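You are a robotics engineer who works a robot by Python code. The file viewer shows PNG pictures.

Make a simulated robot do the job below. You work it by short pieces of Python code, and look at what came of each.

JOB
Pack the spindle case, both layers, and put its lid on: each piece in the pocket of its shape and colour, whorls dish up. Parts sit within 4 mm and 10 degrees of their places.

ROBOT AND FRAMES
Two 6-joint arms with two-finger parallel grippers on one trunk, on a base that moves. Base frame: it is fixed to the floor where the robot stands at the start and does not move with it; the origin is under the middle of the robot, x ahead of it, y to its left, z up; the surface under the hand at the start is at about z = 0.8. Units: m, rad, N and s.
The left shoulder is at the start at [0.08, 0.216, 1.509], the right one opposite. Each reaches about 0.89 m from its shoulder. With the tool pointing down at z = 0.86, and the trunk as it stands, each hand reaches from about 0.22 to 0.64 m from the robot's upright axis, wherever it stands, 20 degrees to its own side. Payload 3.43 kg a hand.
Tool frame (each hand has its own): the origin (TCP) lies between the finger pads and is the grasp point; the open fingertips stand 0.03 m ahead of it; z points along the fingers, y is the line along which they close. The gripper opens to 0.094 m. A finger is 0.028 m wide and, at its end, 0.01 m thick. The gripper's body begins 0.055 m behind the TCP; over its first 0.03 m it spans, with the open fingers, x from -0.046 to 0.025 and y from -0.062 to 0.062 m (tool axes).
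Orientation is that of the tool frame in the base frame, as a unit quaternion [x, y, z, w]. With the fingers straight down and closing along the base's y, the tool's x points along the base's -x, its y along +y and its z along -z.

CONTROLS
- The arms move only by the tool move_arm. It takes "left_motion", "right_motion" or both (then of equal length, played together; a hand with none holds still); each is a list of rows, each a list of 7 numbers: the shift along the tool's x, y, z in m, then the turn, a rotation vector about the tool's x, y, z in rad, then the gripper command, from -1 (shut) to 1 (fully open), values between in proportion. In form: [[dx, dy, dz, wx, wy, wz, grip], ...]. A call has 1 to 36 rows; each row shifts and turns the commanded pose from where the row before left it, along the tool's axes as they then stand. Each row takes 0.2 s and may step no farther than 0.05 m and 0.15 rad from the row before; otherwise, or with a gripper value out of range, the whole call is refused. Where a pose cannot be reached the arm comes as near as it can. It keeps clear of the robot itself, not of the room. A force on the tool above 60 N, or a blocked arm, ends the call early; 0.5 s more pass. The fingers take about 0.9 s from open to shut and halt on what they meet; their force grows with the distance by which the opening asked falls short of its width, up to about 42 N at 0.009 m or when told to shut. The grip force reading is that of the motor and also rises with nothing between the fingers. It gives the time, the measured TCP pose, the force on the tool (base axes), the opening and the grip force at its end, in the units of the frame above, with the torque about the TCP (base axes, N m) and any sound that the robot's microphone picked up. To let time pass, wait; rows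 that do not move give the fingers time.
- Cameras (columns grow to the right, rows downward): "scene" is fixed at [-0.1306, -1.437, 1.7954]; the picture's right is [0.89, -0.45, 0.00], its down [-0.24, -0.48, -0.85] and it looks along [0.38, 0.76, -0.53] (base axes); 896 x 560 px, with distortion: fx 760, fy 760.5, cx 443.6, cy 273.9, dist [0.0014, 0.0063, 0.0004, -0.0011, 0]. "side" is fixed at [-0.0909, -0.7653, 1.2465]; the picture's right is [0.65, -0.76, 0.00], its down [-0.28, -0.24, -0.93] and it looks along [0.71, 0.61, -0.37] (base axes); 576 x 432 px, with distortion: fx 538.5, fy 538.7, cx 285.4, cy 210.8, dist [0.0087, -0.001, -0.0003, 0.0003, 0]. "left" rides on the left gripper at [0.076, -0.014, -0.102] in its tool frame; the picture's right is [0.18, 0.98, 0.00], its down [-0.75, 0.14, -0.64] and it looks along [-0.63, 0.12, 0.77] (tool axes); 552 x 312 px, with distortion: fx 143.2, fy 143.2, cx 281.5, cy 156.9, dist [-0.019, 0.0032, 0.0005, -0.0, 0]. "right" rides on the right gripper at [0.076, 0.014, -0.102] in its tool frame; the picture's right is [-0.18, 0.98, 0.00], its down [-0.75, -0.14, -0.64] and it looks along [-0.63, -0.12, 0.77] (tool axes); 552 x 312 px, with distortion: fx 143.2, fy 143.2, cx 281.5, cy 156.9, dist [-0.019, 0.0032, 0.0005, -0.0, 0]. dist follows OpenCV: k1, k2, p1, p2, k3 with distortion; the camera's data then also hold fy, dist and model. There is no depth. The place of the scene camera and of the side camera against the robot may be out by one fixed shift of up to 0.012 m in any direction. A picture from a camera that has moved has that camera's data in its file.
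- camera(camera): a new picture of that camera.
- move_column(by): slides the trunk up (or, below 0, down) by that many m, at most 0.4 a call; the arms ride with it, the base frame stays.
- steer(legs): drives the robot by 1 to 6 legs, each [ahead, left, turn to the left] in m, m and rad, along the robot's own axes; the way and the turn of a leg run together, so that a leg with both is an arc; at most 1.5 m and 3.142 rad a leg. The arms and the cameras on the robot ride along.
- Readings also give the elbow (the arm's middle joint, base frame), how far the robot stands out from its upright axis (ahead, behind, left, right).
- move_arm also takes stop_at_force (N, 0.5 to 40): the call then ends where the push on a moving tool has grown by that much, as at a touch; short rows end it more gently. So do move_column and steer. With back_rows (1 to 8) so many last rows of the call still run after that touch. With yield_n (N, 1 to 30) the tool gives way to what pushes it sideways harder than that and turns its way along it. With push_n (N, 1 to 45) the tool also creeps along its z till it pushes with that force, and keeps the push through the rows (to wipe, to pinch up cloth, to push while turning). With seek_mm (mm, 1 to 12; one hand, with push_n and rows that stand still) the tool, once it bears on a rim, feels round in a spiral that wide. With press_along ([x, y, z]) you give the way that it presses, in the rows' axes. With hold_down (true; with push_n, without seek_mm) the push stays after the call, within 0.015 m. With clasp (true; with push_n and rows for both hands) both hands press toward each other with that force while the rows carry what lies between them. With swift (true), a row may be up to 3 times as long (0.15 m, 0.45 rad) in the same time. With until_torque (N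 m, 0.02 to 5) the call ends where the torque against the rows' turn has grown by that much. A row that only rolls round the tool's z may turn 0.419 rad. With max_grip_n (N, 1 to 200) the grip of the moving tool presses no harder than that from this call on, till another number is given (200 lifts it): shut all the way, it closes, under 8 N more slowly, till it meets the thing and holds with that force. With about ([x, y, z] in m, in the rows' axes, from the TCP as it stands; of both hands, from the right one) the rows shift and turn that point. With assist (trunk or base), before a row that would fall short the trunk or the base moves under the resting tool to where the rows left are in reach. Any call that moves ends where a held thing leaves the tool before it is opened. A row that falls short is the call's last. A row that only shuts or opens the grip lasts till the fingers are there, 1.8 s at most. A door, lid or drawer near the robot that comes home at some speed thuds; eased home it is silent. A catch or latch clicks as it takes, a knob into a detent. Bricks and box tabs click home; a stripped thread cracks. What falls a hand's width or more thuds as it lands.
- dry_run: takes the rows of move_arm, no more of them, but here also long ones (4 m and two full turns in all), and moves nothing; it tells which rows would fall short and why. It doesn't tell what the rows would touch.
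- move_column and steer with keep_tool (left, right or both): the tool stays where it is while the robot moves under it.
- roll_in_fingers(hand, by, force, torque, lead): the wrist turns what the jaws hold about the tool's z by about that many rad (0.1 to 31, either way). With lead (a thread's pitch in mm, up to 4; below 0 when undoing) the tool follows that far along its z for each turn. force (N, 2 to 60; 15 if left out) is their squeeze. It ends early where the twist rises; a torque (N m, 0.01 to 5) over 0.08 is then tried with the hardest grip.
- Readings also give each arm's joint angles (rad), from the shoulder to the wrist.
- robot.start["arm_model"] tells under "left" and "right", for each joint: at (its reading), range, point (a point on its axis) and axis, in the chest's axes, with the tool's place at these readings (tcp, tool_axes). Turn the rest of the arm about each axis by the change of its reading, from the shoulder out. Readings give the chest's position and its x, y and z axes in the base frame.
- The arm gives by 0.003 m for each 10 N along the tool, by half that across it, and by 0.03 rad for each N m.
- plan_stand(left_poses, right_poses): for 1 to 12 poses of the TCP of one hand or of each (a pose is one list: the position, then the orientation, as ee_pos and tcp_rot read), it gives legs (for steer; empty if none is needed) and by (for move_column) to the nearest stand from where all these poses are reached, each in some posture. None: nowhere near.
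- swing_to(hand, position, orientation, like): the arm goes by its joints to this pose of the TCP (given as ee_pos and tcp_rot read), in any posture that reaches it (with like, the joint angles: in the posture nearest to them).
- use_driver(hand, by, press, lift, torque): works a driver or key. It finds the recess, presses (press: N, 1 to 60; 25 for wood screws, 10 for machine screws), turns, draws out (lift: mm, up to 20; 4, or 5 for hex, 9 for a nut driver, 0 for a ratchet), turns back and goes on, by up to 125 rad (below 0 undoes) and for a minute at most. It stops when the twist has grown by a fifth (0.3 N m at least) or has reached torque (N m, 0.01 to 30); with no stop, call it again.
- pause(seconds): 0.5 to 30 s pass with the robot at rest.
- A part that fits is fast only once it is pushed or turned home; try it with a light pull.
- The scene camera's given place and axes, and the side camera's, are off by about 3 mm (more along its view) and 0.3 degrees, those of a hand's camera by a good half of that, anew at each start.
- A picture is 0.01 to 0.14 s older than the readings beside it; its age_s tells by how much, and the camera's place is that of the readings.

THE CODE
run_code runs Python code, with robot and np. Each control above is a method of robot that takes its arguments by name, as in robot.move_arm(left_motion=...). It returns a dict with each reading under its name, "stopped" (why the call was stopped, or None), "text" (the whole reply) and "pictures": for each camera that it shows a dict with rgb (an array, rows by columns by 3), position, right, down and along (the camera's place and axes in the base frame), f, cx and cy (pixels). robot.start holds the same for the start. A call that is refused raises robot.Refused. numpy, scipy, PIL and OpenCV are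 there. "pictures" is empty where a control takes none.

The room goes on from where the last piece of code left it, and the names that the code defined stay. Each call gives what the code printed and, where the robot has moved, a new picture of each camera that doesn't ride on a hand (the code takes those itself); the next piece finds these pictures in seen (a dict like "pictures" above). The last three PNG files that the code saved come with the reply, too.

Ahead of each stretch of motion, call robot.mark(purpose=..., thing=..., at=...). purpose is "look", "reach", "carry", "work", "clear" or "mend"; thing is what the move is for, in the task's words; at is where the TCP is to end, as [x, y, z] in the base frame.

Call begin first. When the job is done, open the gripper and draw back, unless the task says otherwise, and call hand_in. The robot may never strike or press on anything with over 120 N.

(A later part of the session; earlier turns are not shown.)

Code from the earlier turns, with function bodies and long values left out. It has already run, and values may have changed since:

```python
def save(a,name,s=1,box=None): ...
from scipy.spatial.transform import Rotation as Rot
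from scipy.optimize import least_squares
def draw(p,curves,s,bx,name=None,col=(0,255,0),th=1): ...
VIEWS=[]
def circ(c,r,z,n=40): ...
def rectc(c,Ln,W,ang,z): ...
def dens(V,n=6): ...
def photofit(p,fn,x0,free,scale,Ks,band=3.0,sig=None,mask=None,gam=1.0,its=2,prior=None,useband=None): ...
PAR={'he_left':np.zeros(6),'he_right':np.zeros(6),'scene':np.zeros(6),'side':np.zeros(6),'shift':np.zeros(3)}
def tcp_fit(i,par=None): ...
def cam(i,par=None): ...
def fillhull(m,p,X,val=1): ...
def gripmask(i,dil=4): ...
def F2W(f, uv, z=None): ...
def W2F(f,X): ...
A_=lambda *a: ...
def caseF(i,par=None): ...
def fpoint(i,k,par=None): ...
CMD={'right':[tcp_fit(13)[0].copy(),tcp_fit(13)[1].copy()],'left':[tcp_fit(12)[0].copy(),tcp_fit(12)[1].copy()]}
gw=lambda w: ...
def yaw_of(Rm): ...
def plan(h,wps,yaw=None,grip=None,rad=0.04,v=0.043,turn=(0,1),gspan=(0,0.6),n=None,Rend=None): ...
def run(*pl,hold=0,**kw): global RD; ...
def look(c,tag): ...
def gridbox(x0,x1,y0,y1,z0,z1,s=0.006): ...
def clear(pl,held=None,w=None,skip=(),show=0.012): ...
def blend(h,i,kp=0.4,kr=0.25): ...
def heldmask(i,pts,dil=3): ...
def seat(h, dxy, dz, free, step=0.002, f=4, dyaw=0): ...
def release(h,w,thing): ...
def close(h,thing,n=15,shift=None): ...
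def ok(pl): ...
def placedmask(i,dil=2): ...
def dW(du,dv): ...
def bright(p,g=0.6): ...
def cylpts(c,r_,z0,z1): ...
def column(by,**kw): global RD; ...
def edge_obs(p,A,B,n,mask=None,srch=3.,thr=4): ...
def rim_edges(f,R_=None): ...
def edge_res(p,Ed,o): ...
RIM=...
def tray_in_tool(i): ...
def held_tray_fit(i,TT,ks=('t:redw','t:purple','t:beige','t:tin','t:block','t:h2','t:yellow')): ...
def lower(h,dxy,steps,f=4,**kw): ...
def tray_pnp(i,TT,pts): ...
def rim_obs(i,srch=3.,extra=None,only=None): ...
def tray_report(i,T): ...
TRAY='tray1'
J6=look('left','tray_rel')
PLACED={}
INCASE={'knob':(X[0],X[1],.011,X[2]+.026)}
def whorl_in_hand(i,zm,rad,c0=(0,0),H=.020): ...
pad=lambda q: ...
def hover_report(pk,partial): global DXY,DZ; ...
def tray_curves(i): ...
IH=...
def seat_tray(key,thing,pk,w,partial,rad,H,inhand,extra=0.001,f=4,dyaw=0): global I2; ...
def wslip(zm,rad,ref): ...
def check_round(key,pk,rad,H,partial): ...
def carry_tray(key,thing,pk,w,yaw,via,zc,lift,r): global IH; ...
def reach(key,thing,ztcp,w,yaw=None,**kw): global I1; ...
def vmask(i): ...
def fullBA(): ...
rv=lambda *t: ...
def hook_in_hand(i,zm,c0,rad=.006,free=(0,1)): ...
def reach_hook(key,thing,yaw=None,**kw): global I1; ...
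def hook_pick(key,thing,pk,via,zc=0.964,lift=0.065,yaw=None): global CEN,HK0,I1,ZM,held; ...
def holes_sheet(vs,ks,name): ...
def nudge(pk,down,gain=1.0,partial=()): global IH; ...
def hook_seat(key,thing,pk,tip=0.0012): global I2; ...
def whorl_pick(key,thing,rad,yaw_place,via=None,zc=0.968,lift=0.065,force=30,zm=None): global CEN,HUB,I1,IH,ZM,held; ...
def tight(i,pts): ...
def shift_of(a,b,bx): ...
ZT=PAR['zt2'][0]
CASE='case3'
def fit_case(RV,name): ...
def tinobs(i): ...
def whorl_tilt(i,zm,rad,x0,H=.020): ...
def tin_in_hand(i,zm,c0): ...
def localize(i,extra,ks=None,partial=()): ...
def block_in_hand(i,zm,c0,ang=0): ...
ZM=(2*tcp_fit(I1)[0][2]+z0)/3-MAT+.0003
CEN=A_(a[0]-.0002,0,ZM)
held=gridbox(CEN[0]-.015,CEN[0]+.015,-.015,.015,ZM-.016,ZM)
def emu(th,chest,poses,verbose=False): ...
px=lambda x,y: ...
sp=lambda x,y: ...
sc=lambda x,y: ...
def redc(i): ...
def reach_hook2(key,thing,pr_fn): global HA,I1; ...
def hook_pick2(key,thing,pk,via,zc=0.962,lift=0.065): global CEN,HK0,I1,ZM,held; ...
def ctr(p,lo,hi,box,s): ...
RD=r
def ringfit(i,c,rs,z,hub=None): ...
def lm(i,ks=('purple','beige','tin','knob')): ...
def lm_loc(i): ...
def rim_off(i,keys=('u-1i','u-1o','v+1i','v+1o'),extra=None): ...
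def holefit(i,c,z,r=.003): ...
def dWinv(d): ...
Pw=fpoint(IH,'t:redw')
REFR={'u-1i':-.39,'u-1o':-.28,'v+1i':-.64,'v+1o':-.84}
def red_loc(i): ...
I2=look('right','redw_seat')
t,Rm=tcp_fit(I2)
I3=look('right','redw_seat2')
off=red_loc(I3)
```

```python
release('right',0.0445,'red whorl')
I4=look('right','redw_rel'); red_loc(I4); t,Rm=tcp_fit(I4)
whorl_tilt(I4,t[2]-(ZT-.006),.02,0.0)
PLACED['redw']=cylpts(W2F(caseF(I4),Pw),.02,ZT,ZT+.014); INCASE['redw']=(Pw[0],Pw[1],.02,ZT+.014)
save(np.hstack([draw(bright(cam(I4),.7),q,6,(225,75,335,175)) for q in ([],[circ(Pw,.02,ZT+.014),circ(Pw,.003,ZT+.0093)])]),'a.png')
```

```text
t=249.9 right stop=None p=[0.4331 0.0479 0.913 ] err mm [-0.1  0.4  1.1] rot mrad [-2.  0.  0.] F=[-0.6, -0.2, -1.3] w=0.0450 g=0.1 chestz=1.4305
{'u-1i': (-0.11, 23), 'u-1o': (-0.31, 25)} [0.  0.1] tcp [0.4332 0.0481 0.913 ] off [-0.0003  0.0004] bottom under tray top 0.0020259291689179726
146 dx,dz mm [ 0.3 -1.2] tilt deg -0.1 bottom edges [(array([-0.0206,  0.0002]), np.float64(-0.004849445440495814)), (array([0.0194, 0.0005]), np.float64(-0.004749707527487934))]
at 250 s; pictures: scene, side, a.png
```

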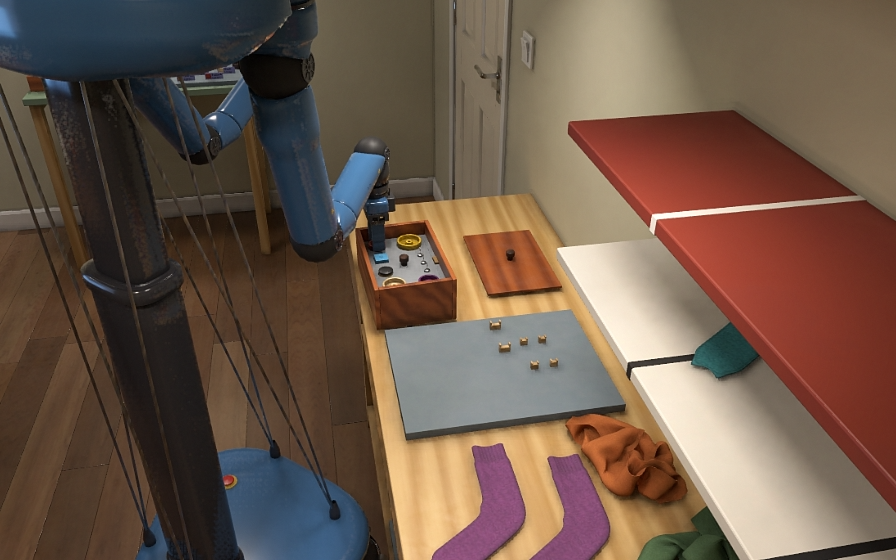

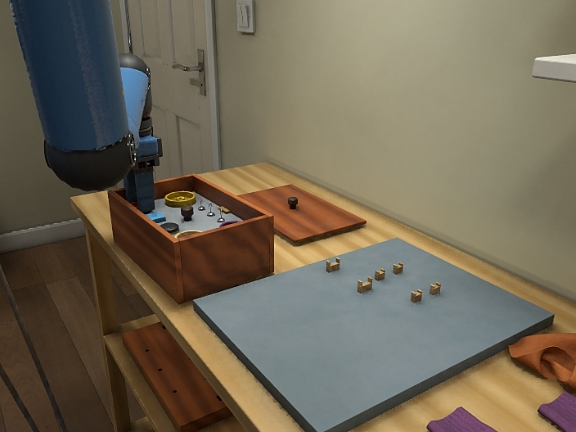

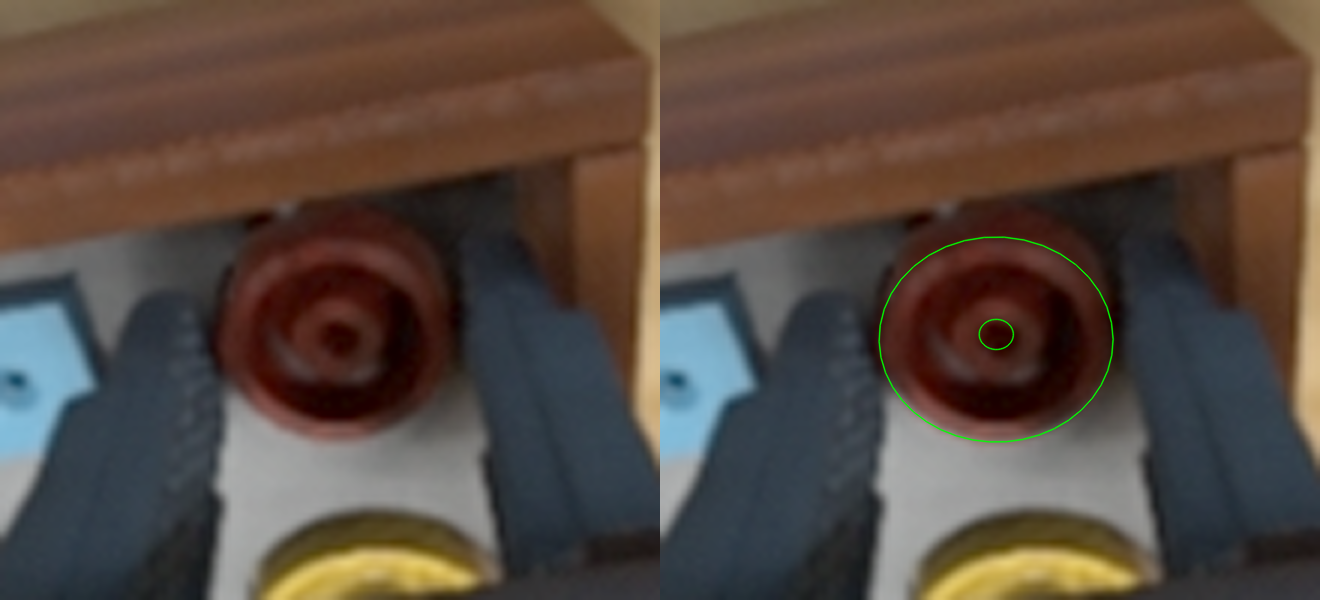

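```python
print({k:PAR[k] for k in PAR if 'lid' in k})
Sa=look('scene','lid0'); Sb=look('side','lid0')
save(draw(bright(cam(Sa),.8),[],10,(455,220,575,305)),'a.png'); save(draw(bright(cam(Sb),.8),[],9,(230,175,375,255)),'b.png')
```

```text
{'p:lidknob': array([ 0.7426, -0.0596,  0.8324]), 'p:lid_fr': array([ 0.7889, -0.2186,  0.8099]), 'p:lid_fl': array([0.8735, 0.0573, 0.8058]), 'p:lid_nr': array([ 0.6205, -0.1681,  0.8092]), 'p:lid_nl': array([0.696 , 0.0974, 0.8091])}
at 250 s; pictures: a.png, b.png
```

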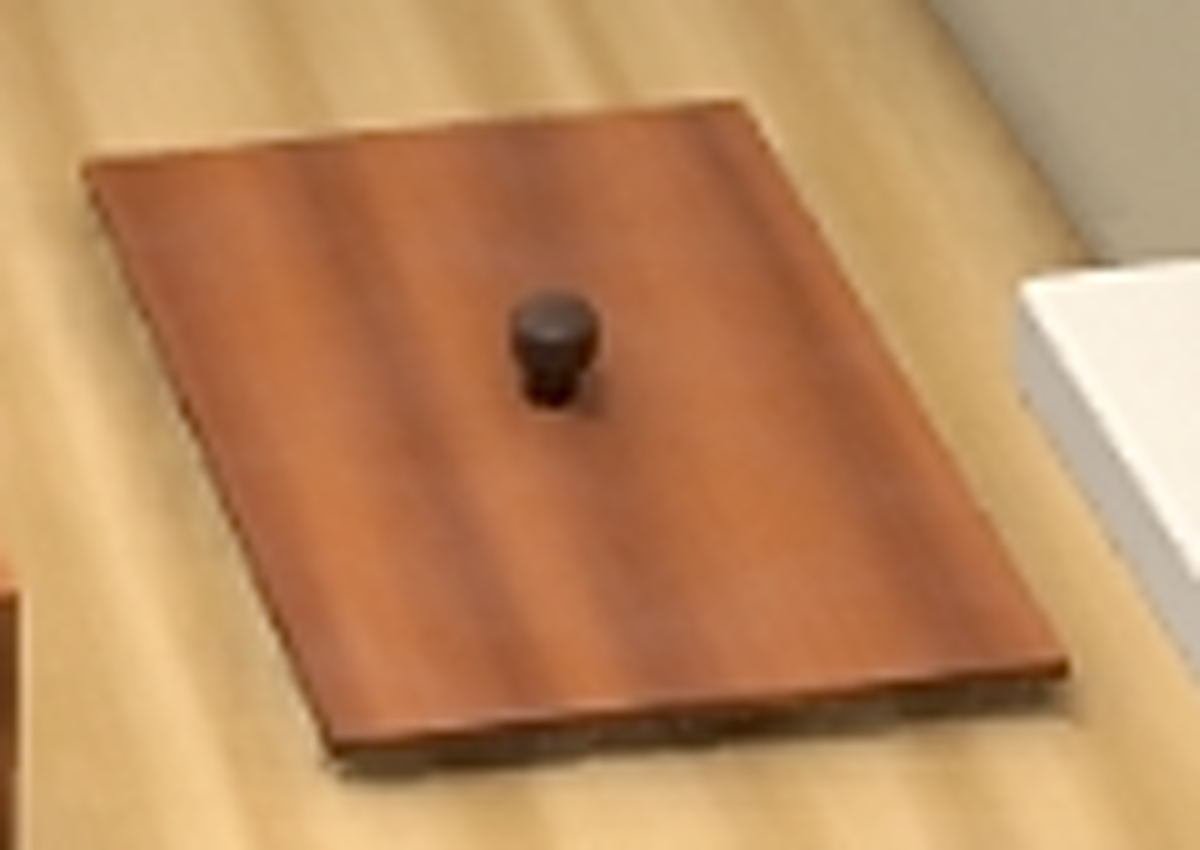

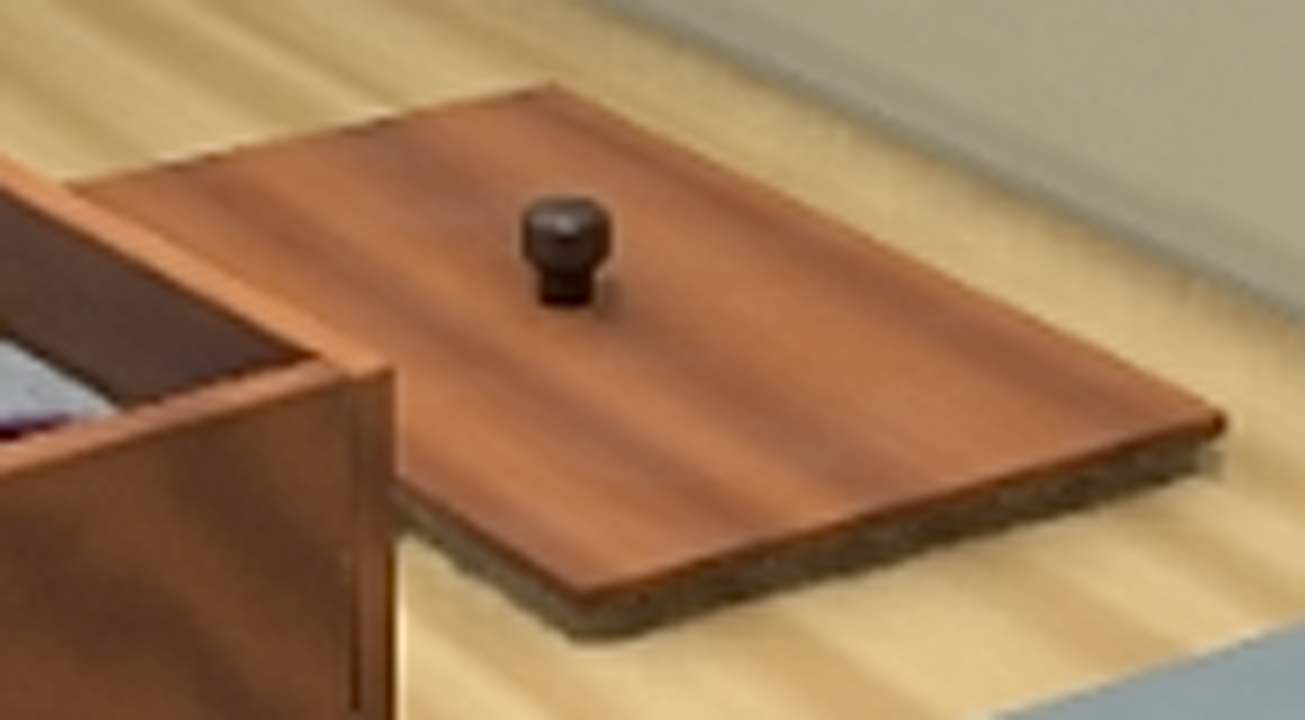

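```python
def lid_edges(L):
    f=L[:4]; a,b=L[4:6]; E_={}
    for s in(1,-1):
        E_['u%+d'%s]=F2W(f,[(s*a,-b+.008),(s*a,b-.008)]); E_['v%+d'%s]=F2W(f,[(-a+.008,s*b),(a-.008,s*b)])
    return E_
def casehull(i):
    p=cam(i); m=np.zeros(p['rgb'].shape[:2],np.uint8); f=caseF(i)
    fillhull(m,p,np.vstack([dens(F2W(f,[(-.093,-.143),(.093,-.143),(.093,.143),(-.093,.143)],z)) for z in(.8,.911)])); return m>0
L=A_(.7425,-.060,-16,.810,.09,.14); LV=[Sa,Sb,125,128,131,137,139]
for srch in(3,2,1.5):
    LO={}
    for j in LV:
        m=casehull(j)|(gripmask(j,5) if VIEWS[j]['cam']=='right' else False)
        LO[j]=[(k,*e) for k,(a,b) in lid_edges(L).items() for e in edge_obs(cam(j),a,b,30,m,srch)]
    CS={j:cam(j) for j in LV}; sc_=A_(.001,.001,.2,.001,.001,.001)
    so=least_squares(lambda d:np.concatenate([edge_res(CS[j],lid_edges(L+d*sc_),LO[j])*(1 if j in(Sa,Sb) else .4) for j in LV if LO[j]]+[d*.05]),np.zeros(6),loss='soft_l1',f_scale=.5); L=L+so.x*sc_
    print(L)
for j in LV:
    e=edge_res(CS[j],lid_edges(L),LO[j]); ks=np.array([q[0] for q in LO[j]]); print(j,{str(k):(round(float(np.median(e[ks==k])),1),int((ks==k).sum())) for k in sorted(set(ks))})
def knobc(c,z0): return [circ(c,.007,z0),circ(c,.007,z0+.011),circ(c,.011,z0+.013),circ(c,.011,z0+.024)]
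cur=[np.linspace(*e,20) for e in lid_edges(L).values()]+knobc(L[:2],L[3])
save(np.vstack([draw(bright(cam(Sb),.8),cur,8,(230,175,375,255)),draw(bright(cam(Sa),.8),cur,8,(440,220,585,305))]),'a.png')
save(draw(bright(cam(128),.8),cur,4,(20,20,260,220)),'b.png')
```

```text
[  0.7423  -0.0595 -15.8393   0.811    0.091    0.1391]
[  0.7427  -0.0597 -15.8067   0.8111   0.0903   0.139 ]
[  0.743   -0.0598 -15.8339   0.8111   0.09     0.139 ]
147 {'u+1': (0.1, 30), 'u-1': (0.6, 30), 'v+1': (0.2, 30), 'v-1': (0.0, 30)}
148 {'u+1': (0.5, 30), 'u-1': (-0.0, 7), 'v+1': (-0.3, 24), 'v-1': (-0.2, 30)}
125 {'u+1': (-0.5, 28), 'u-1': (-0.7, 21), 'v-1': (0.1, 30)}
128 {'u+1': (-0.9, 28), 'u-1': (-0.8, 20), 'v-1': (0.2, 30)}
131 {'u+1': (-0.6, 28), 'u-1': (-0.6, 21), 'v-1': (0.3, 30)}
137 {'u+1': (-0.5, 24), 'u-1': (-0.4, 16), 'v-1': (-0.9, 23)}
139 {'u+1': (-0.9, 23), 'u-1': (-0.7, 16), 'v-1': (-0.8, 20)}
at 250 s; pictures: a.png, b.png
```

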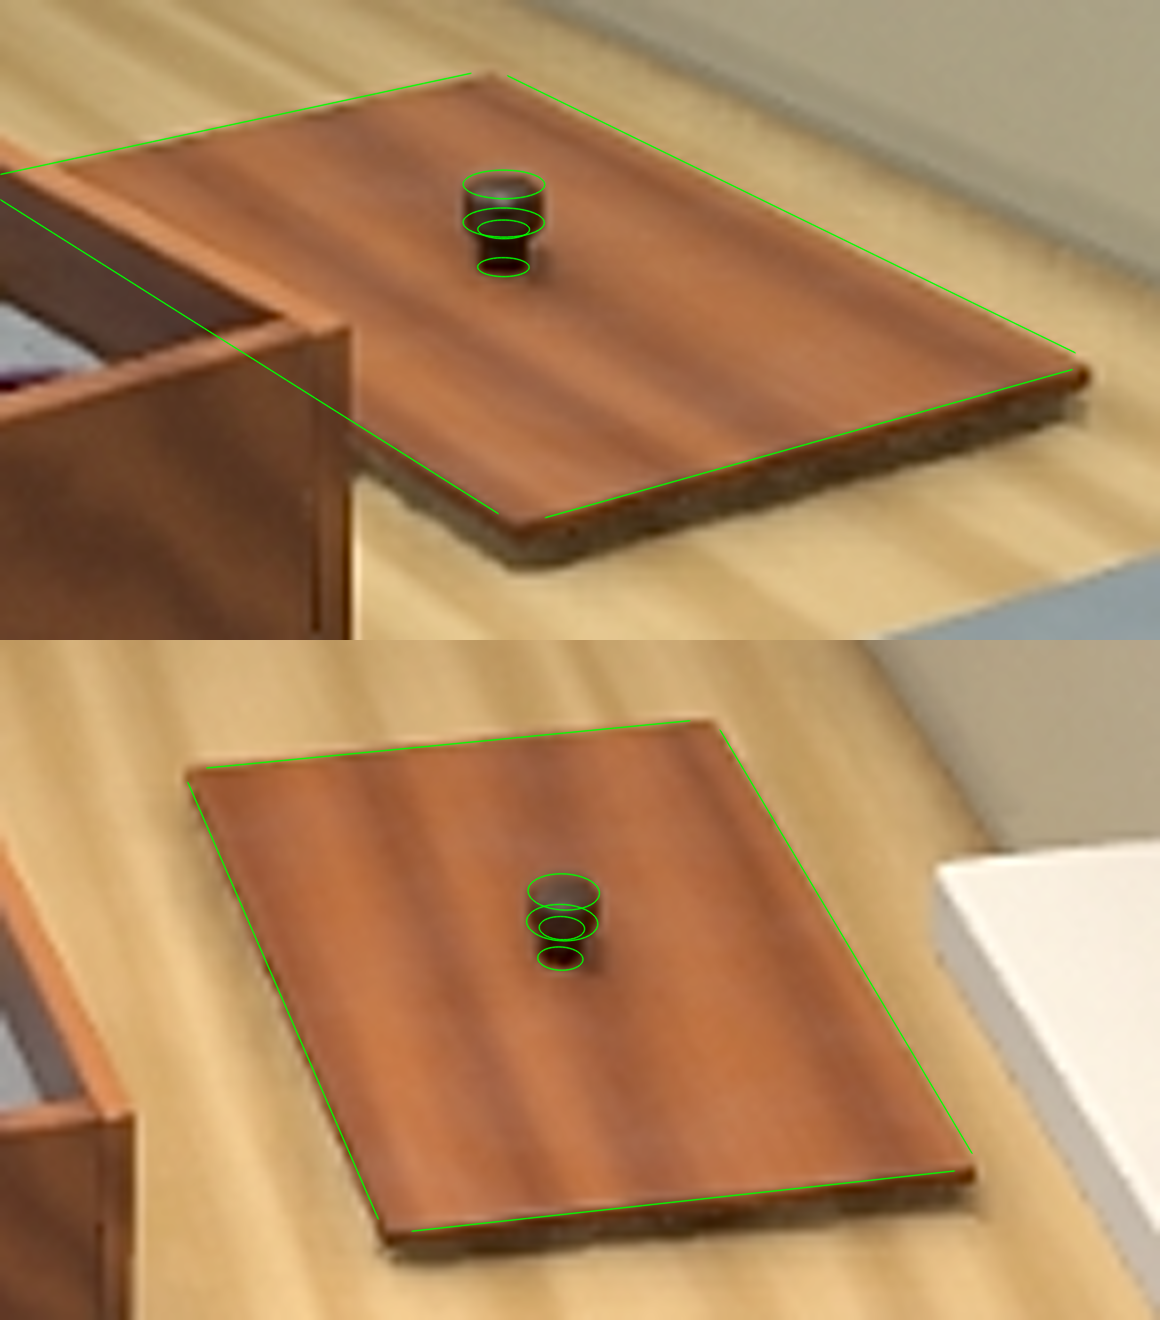

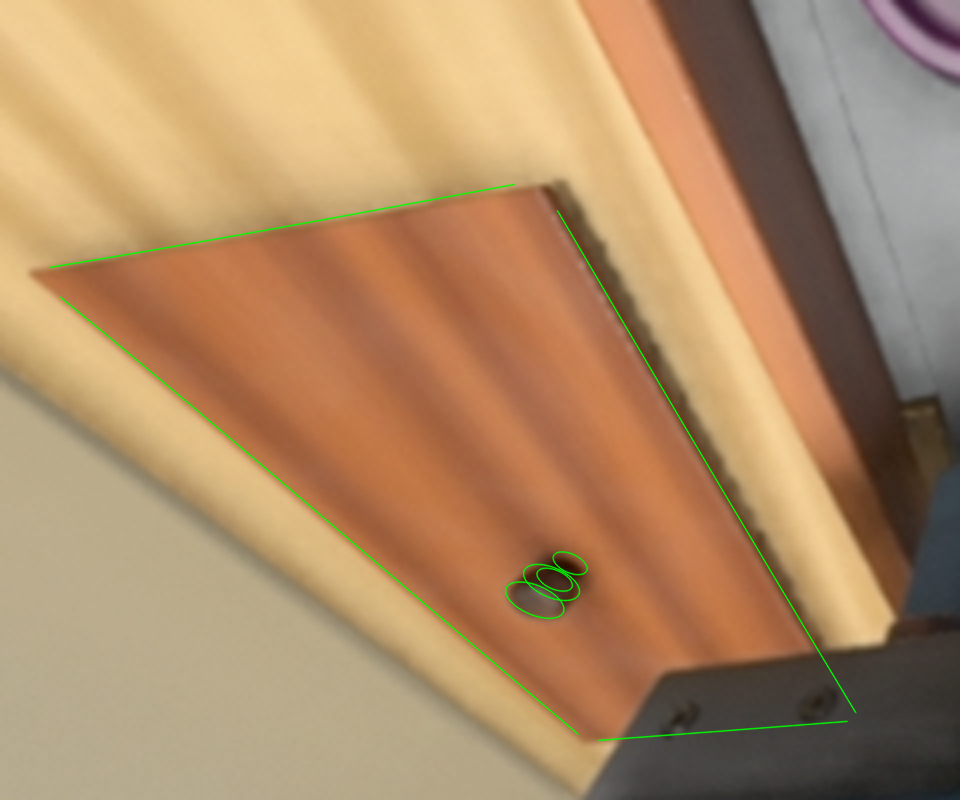

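```python
LID=L.copy(); blend('right',I4,.4,.2); p0=CMD['right'][0]
ly=LID[2]+0.3
g=A_(LID[0]-.0005,LID[1],0.922)
pr=plan('right',[A_(p0[0],p0[1]-.001,.956),A_(0.60,-0.015,.956),g],yaw=ly,grip=gw(.038),rad=[0.015,0.1],turn=(0.2,0.8),gspan=(0.25,0.6)); clear(pr,show=0.008)
if ok(pr):
    robot.mark(purpose='reach',thing='lid',at=[.7425,-.0598,.843]); run(pr); IA=look('right','lid_above'); blend('right',IA,.3,.2)
    cur=[np.linspace(*e,20) for e in lid_edges(LID).values()]+knobc(LID[:2],LID[3])
    save(draw(bright(cam(IA),.9),cur,3,(80,0,480,240)),'a.png')
    Sc=look('side','packed'); Sd=look('scene','packed')
    save(np.hstack([draw(bright(cam(Sc),.7),[],7,(105,165,275,255)),draw(bright(cam(Sd),.7),[],7,(352,215,462,305))]),'b.png')
```

```text
rows 12 clearance mm: {'hand-leftwall': (3.6, 0), 'hand-redw': (2.2, 0)}
t=252.8 right stop=None p=[ 0.7418 -0.0618  0.9205] err mm [-0.7 -2.  -1.5] rot mrad [ 2.  2. -4.] F=[-1.1, 0.2, -0.2] w=0.0379 g=0.0 chestz=1.4305
at 253 s; pictures: scene, side, a.png, b.png
```

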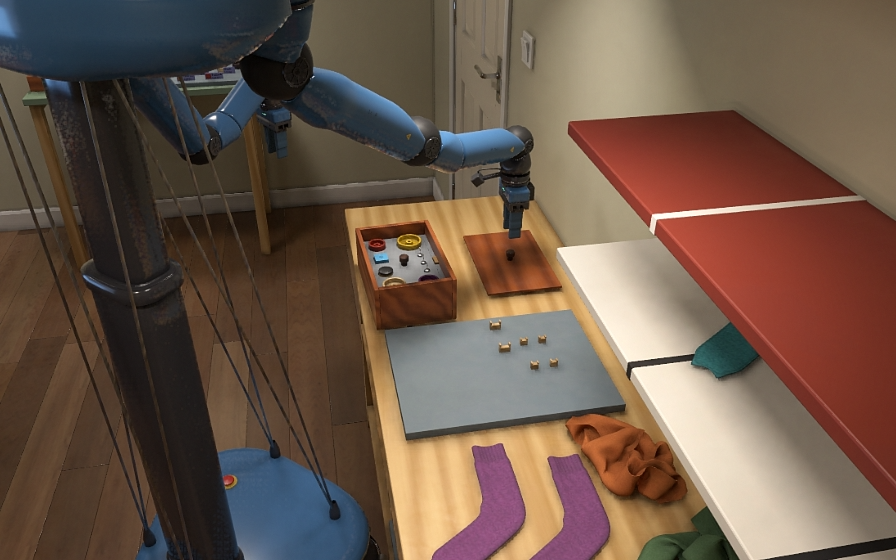

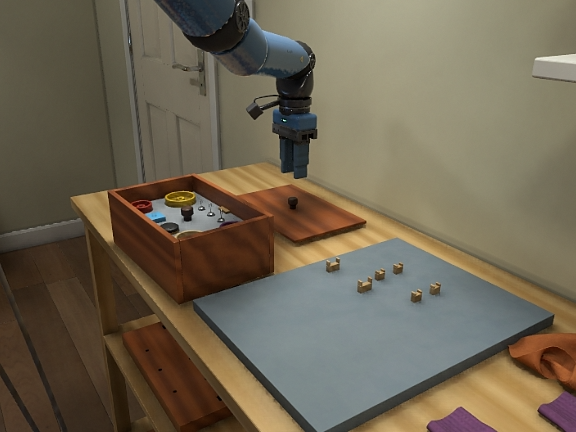

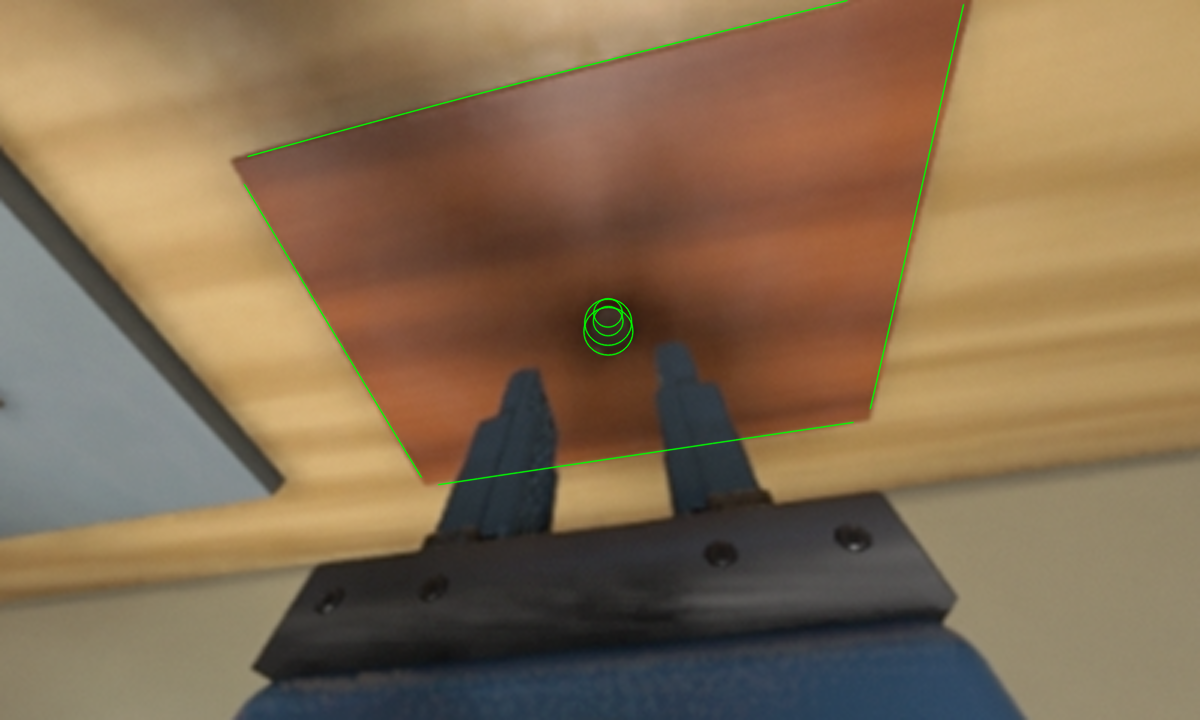

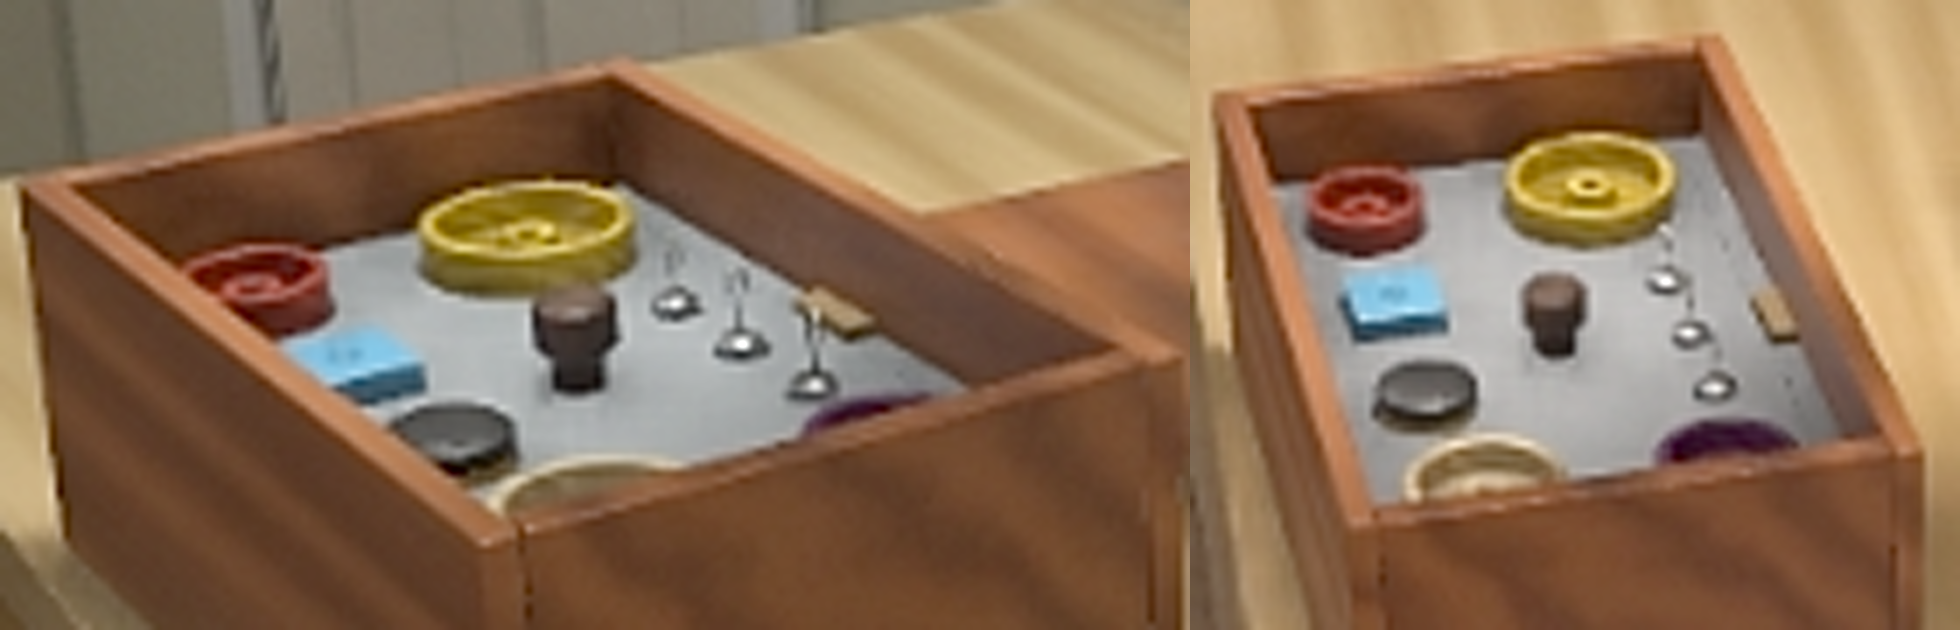

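```python
cur=[]
for k,r_,h_ in(('purple',.023,.014),('yellow',.029,.014),('beige',.026,.014),('redw',.02,.014),('tin',.016,.0095)):
    cur.append(circ(fpoint(J6,'t:'+k),r_,ZT+h_))
cur.append(dens(rectc(fpoint(J6,'t:block'),.03,.03,PAR[TRAY][2],ZT+.0095)))
for k in('h1','h2','h3'): P_=fpoint(J6,'t:'+k); cur+=[circ(P_,.007,ZT)]
save(np.hstack([draw(bright(cam(Sc),.7),cur,8,(125,182,245,245)),draw(bright(cam(Sd),.7),cur,8,(360,228,450,291))]),'b.png')
def lid_fit(i,x0,free=(0,1,2,3),mask=None,sz=(.09,.14),its=(4,2)):
    # lid top in the tool frame: x,y,z,yaw(deg),tiltx,tilty(deg),a,b
    t,Rm=tcp_fit(i); p=cam(i); x=np.r_[x0[:6],sz]; sc_=A_(.001,.001,.001,.2,.3,.3,.001,.001); fr=list(free); m=gripmask(i,5)
    if mask is not None: m=m|mask
    def Ed(x):
        Rl=Rot.from_euler('z',x[3],degrees=True).as_matrix()@Rot.from_rotvec(np.radians([x[4],x[5],0])).as_matrix(); W=lambda q:t+(x[:3]+np.array(q)@Rl.T)@Rm.T; a,b=x[6:]; E_={}
        for s in(1,-1): E_['x%+d'%s]=W([(s*a,-b+.006,0),(s*a,b-.006,0)]); E_['y%+d'%s]=W([(-a+.006,s*b,0),(a-.006,s*b,0)])
        return E_
    for srch in its:
        o=[(k,*e) for k,(a,b) in Ed(x).items() for e in edge_obs(p,a,b,40,m,srch)]
        def ap(d): y=x.copy(); y[fr]+=d*sc_[fr]; return y
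        so=least_squares(lambda d:np.r_[edge_res(p,Ed(ap(d)),o),d*.05],np.zeros(len(fr)),loss='soft_l1',f_scale=.3); x=ap(so.x)
    e=edge_res(p,Ed(x),o); ks=np.array([q[0] for q in o])
    print(i,'lid in tool mm',(x[:3]*1000).round(2),'yaw,tilt',x[3:6].round(2),'size',(x[6:]*1000).round(1),{str(k):(round(float(np.median(e[ks==k])),2),round(float(e[ks==k].std()),2),int((ks==k).sum())) for k in sorted(set(ks))})
    return x,Ed(x)
t,Rm=tcp_fit(IA); x0=np.r_[Rm.T@(A_(*LID[:2],LID[3])-t),0,0,0]; print(x0, t, yaw_of(Rm))
xa,E_=lid_fit(IA,x0); print('world',t+Rm@xa[:3],yaw_of(Rm)-xa[3])
xb,E_=lid_fit(IA,x0,free=(0,1,3,6,7)); print('world',t+Rm@xb[:3],yaw_of(Rm)-xb[3])
xb,E_=lid_fit(IA,x0,free=(0,1,2,3,4,5))
```

```text
[-0.001   0.0016  0.1099  0.      0.      0.    ] [ 0.7417 -0.0614  0.921 ] -15.757235523235778
149 lid in tool mm [ -0.87   2.26 109.33] yaw,tilt [0.37 0.   0.  ] size [ 90. 140.] {'x+1': (-0.01, 0.07, 31), 'x-1': (0.12, 0.14, 14), 'y+1': (0.0, 0.09, 38), 'y-1': (0.02, 0.06, 40)}
world [ 0.743  -0.0592  0.8117] -16.131565465958143
149 lid in tool mm [ -0.95   2.23 109.88] yaw,tilt [0.38 0.   0.  ] size [ 90.1 140.4] {'x+1': (0.0, 0.07, 31), 'x-1': (0.03, 0.14, 14), 'y+1': (0.02, 0.09, 38), 'y-1': (0.01, 0.06, 40)}
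world [ 0.7431 -0.0592  0.8111] -16.140964682314184
149 lid in tool mm [ -0.89   2.71 109.35] yaw,tilt [0.38 0.28 0.  ] size [ 90. 140.] {'x+1': (-0.01, 0.08, 31), 'x-1': (-0.02, 0.08, 15), 'y+1': (0.02, 0.09, 38), 'y-1': (0.01, 0.06, 40)}
at 253 s; pictures: b.png
```

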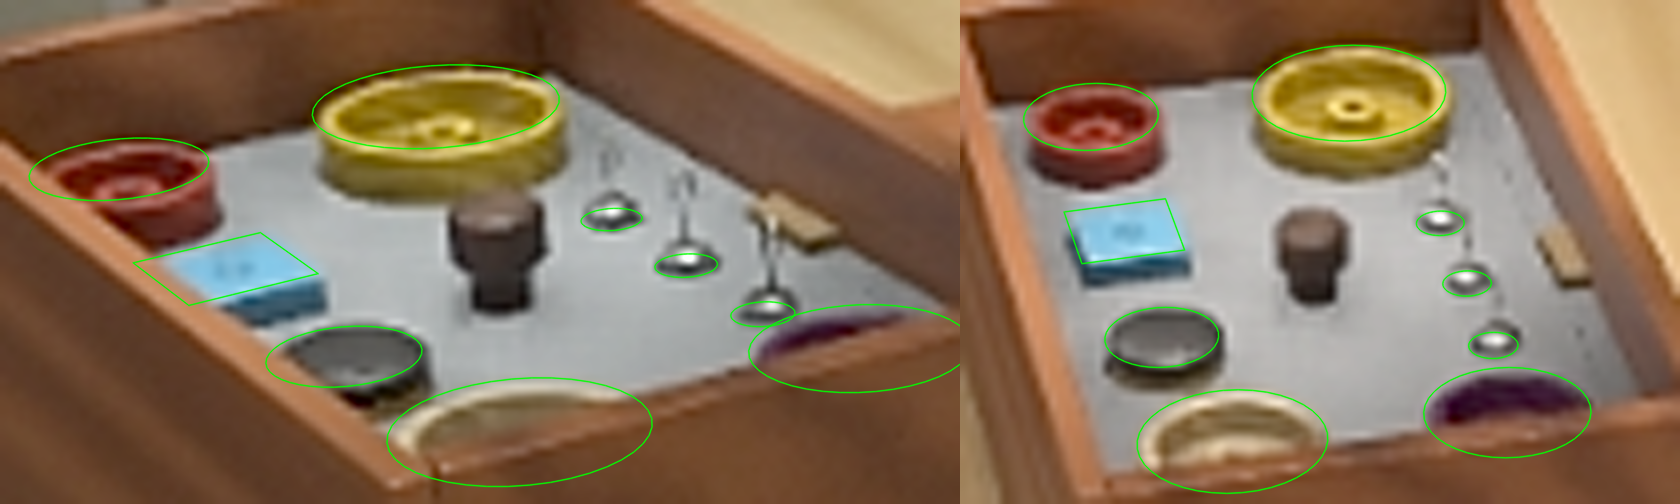

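```python
column(-0.074)
IB=look('right','lid_low'); blend('right',IB,.3,.2); t,Rm=tcp_fit(IB)
x0=np.r_[Rm.T@(A_(.743,-.0592,.8112)-t),.37,0,0]; xa,E_=lid_fit(IB,x0); print(x0,t)
d=Rm@A_(xa[0],xa[1],0); print(d, t[2]-0.8415)
q=plan('right',[CMD['right'][0]+A_(d[0],d[1],-(t[2]-0.8412))],n=3); print(ok(q))
save(draw(bright(cam(IB),.9),[np.linspace(*e,30) for e in E_.values()]+knobc(t+Rm@xa[:3],(t+Rm@xa[:3])[2]),3,(60,0,500,240)),'a.png')
```

```text
column None [-0.009, -0.1004, 1.3575] [0.7439, -0.0616, 0.8456] [0.3262, 0.4681, 0.9308] [-0.4, -0.6, 0.7]
152 lid in tool mm [-0.7   1.24 35.19] yaw,tilt [0.41 0.   0.  ] size [ 90. 140.] {'x+1': (-0.0, 0.05, 24), 'y+1': (0.01, 0.06, 35), 'y-1': (0.01, 0.07, 33)}
[0.0009 0.0015 0.0349 0.37   0.     0.    ] [ 0.7435 -0.061   0.8461]
[0.001 0.001 0.   ] 0.004606739675175886
True
at 254 s; pictures: scene, side, a.png
```

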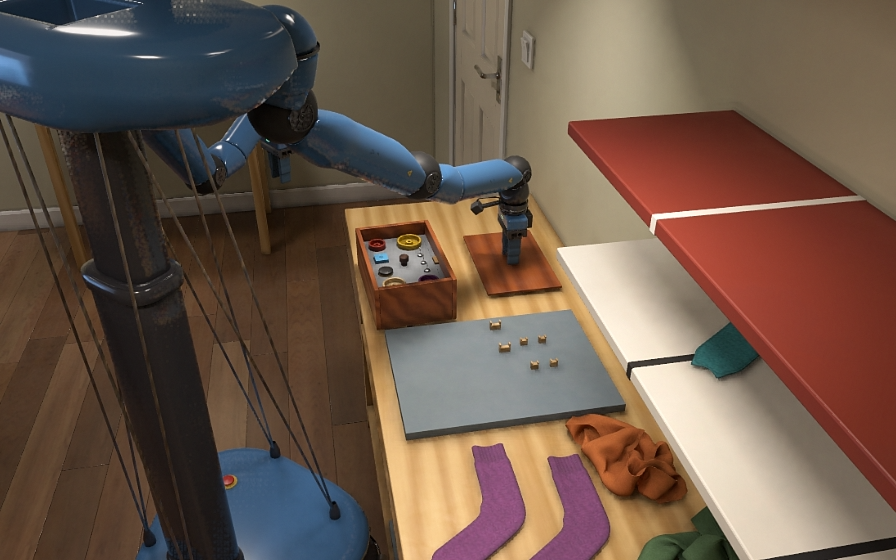

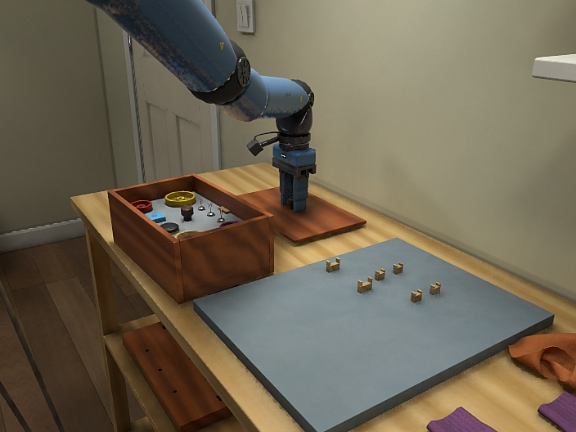

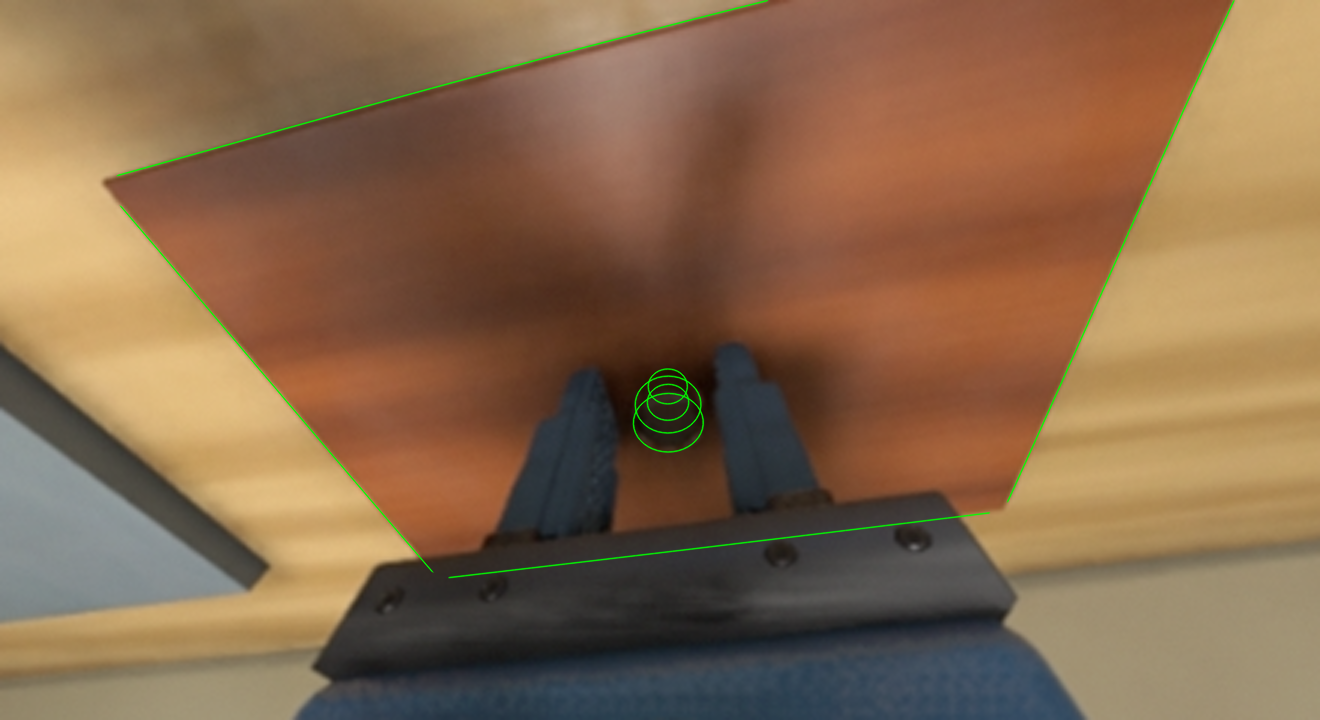

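```python
r=lower('right',d[:2]*0.8,[0.0015,0.0013,0.001,0.0008],f=2.5)
r=close('right','lid',42)
IG=look('right','lid_grip'); t,Rm=tcp_fit(IG); CMD['right'][0]=0.5*(CMD['right'][0]+t); print(t,RD['right_mean force'])
xg,E_=lid_fit(IG,np.r_[0,0,t[2]-.8112,.4,0,0]); lid_fit(IG,xg,free=(0,1,2,3,4,5))
save(draw(bright(cam(IG),.8),knobc(t+Rm@xg[:3],(t+Rm@xg[:3])[2]),9,(245,100,320,180)),'a.png')
```

```text
t=255.9 right stop=stopped in row 4 (right hand): the force on the tool changed by as much as was asked; the commanded pose now lies on the row's line, as far along as the tool got p=[ 0.7433 -0.0617  0.8443] err mm [-0.1 -2.   1.7] rot mrad [-1. -0. -2.] F=[-0.3, -1.6, 2.0] w=0.0379 g=0.1 chestz=1.3575
t=256.8 right stop=None p=[ 0.7435 -0.0614  0.8444] err mm [0.2 0.3 0.1] rot mrad [-1. -0. -2.] F=[0.0, 1.2, 1.3] w=0.0215 g=41.7 chestz=1.3575
[ 0.7433 -0.0606  0.8437] [-0.2, -0.05, 1.28]
153 lid in tool mm [-0.28 -0.43 32.15] yaw,tilt [0.38 0.   0.  ] size [ 90. 140.] {'x+1': (0.0, 0.06, 23), 'y+1': (0.01, 0.08, 35), 'y-1': (0.01, 0.05, 32)}
153 lid in tool mm [-0.27 -1.96 31.97] yaw,tilt [ 0.42 -0.6  -0.01] size [ 90. 140.] {'x+1': (0.01, 0.06, 23), 'y+1': (-0.01, 0.07, 34), 'y-1': (-0.0, 0.05, 33)}
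at 257 s; pictures: scene, side, a.png
```

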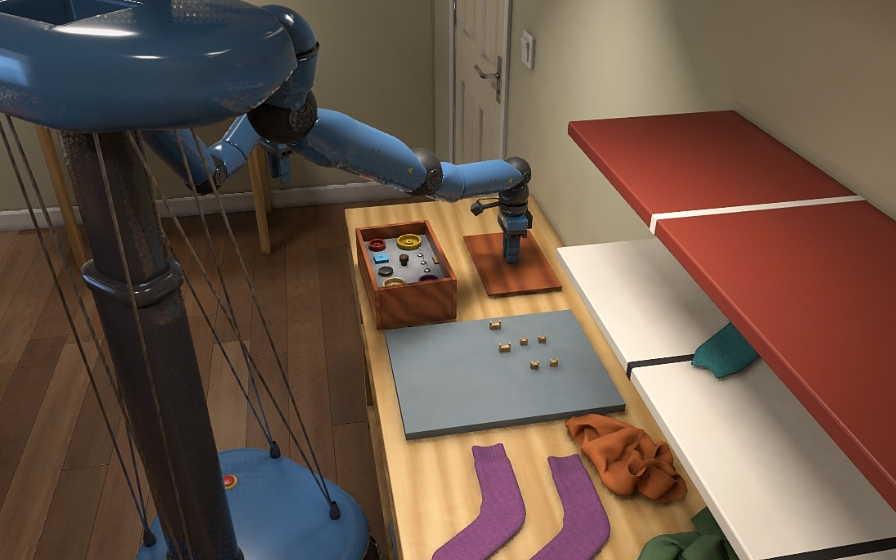

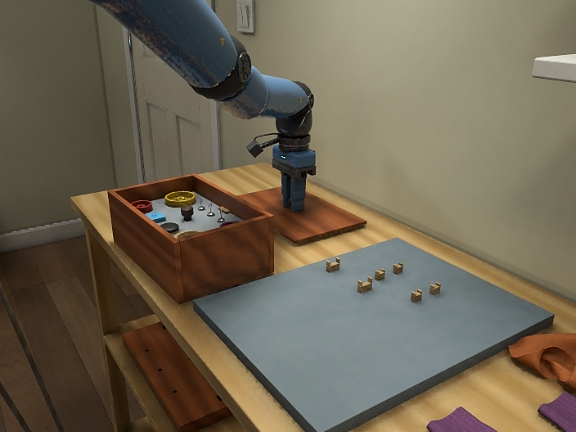

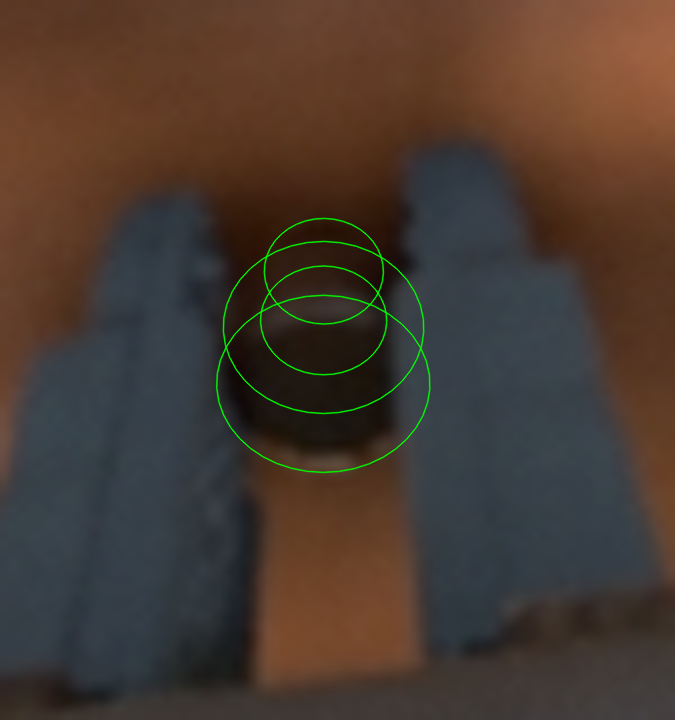

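```python
RC=F2W(caseF(I4),RIM[:2])[:2]; RA=PAR[CASE][2]+RIM[7]; print(RC,RA)
robot.mark(purpose='carry',thing='lid',at=[round(float(RC[0]),4),round(float(RC[1]),4),0.946])
column(0.095)
IL=look('right','lid_up'); blend('right',IL,.3,.2); xl,E_=lid_fit(IL,xg); lid_fit(IL,xg,free=(0,1,2,3,4,5)); print(RD['right_contact_force'],RD['right_width'])
if abs(xl[2]-xg[2])<0.002 and abs(xl[0]-xg[0])<0.0015:
    p0=CMD['right'][0]; tg=A_(*(RC+dW(.028,0)[:2]),0.9615)
    pc=plan('right',[A_(*(p0[:2]+0.22*(tg[:2]-p0[:2])),0.966),A_(*(tg[:2]+dW(.05,0)[:2]),0.966),tg],yaw=RA+xl[3],rad=[0.04,0.04],v=0.035,turn=(0,0.7))
    heldL=np.vstack([gridbox(-.09,.09,-.14,.14,.032,.037,.01),gridbox(-.08,.08,-.13,.13,.037,.043,.01)])
    clear(pc,heldL,w=.022,show=0.03)
    if ok(pc):
        run(pc); IN=look('right','lid_near'); blend('right',IN,.3,.2); xn,E_=lid_fit(IN,xl,its=(2,1.5))
        save(draw(bright(cam(IN),.9),[],3,(40,0,500,240)),'a.png')
```

```text
[ 0.4578 -0.0544] -12.582407657165097
column None [-0.0062, -0.0995, 1.4536] [0.7429, -0.0606, 0.9372] [0.325, 0.4673, 1.0244] [-0.5, -0.2, -3.7]
154 lid in tool mm [-0.26 -0.31 32.2 ] yaw,tilt [0.33 0.   0.  ] size [ 90. 140.] {'x+1': (0.02, 0.26, 23), 'y+1': (0.01, 0.08, 35), 'y-1': (-0.0, 0.06, 32)}
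154 lid in tool mm [-0.24 -2.37 31.96] yaw,tilt [ 0.39 -0.81 -0.01] size [ 90. 140.] {'x+1': (0.02, 0.24, 23), 'y+1': (0.0, 0.07, 34), 'y-1': (-0.0, 0.05, 33)}
[-0.5, -0.2, -3.7] 0.0215
rows 11 clearance mm: {'hand-farwall': (26.5, 8), 'held-farwall': (10.5, 10), 'held-nearwall': (24.5, 10), 'held-leftwall': (10.5, 10), 'held-rightwall': (10.5, 10), 'held-knob': (18.9, 10), 'held-hook1': (24.3, 10), 'held-hook2': (24.2, 10), 'held-hook3': (24.2, 10)}
t=261.1 right stop=None p=[ 0.4855 -0.0605  0.9636] err mm [0.4 0.1 2.1] rot mrad [-2.  0. -3.] F=[0.3, -0.4, -2.9] w=0.0215 g=42.4 chestz=1.4537
155 lid in tool mm [-1.32 -0.22 32.24] yaw,tilt [0.53 0.   0.  ] size [ 90. 140.] {'x+1': (-0.14, 0.52, 17), 'y+1': (-0.03, 0.12, 35), 'y-1': (-0.04, 0.1, 32)}
at 261 s; pictures: scene, side, a.png
```

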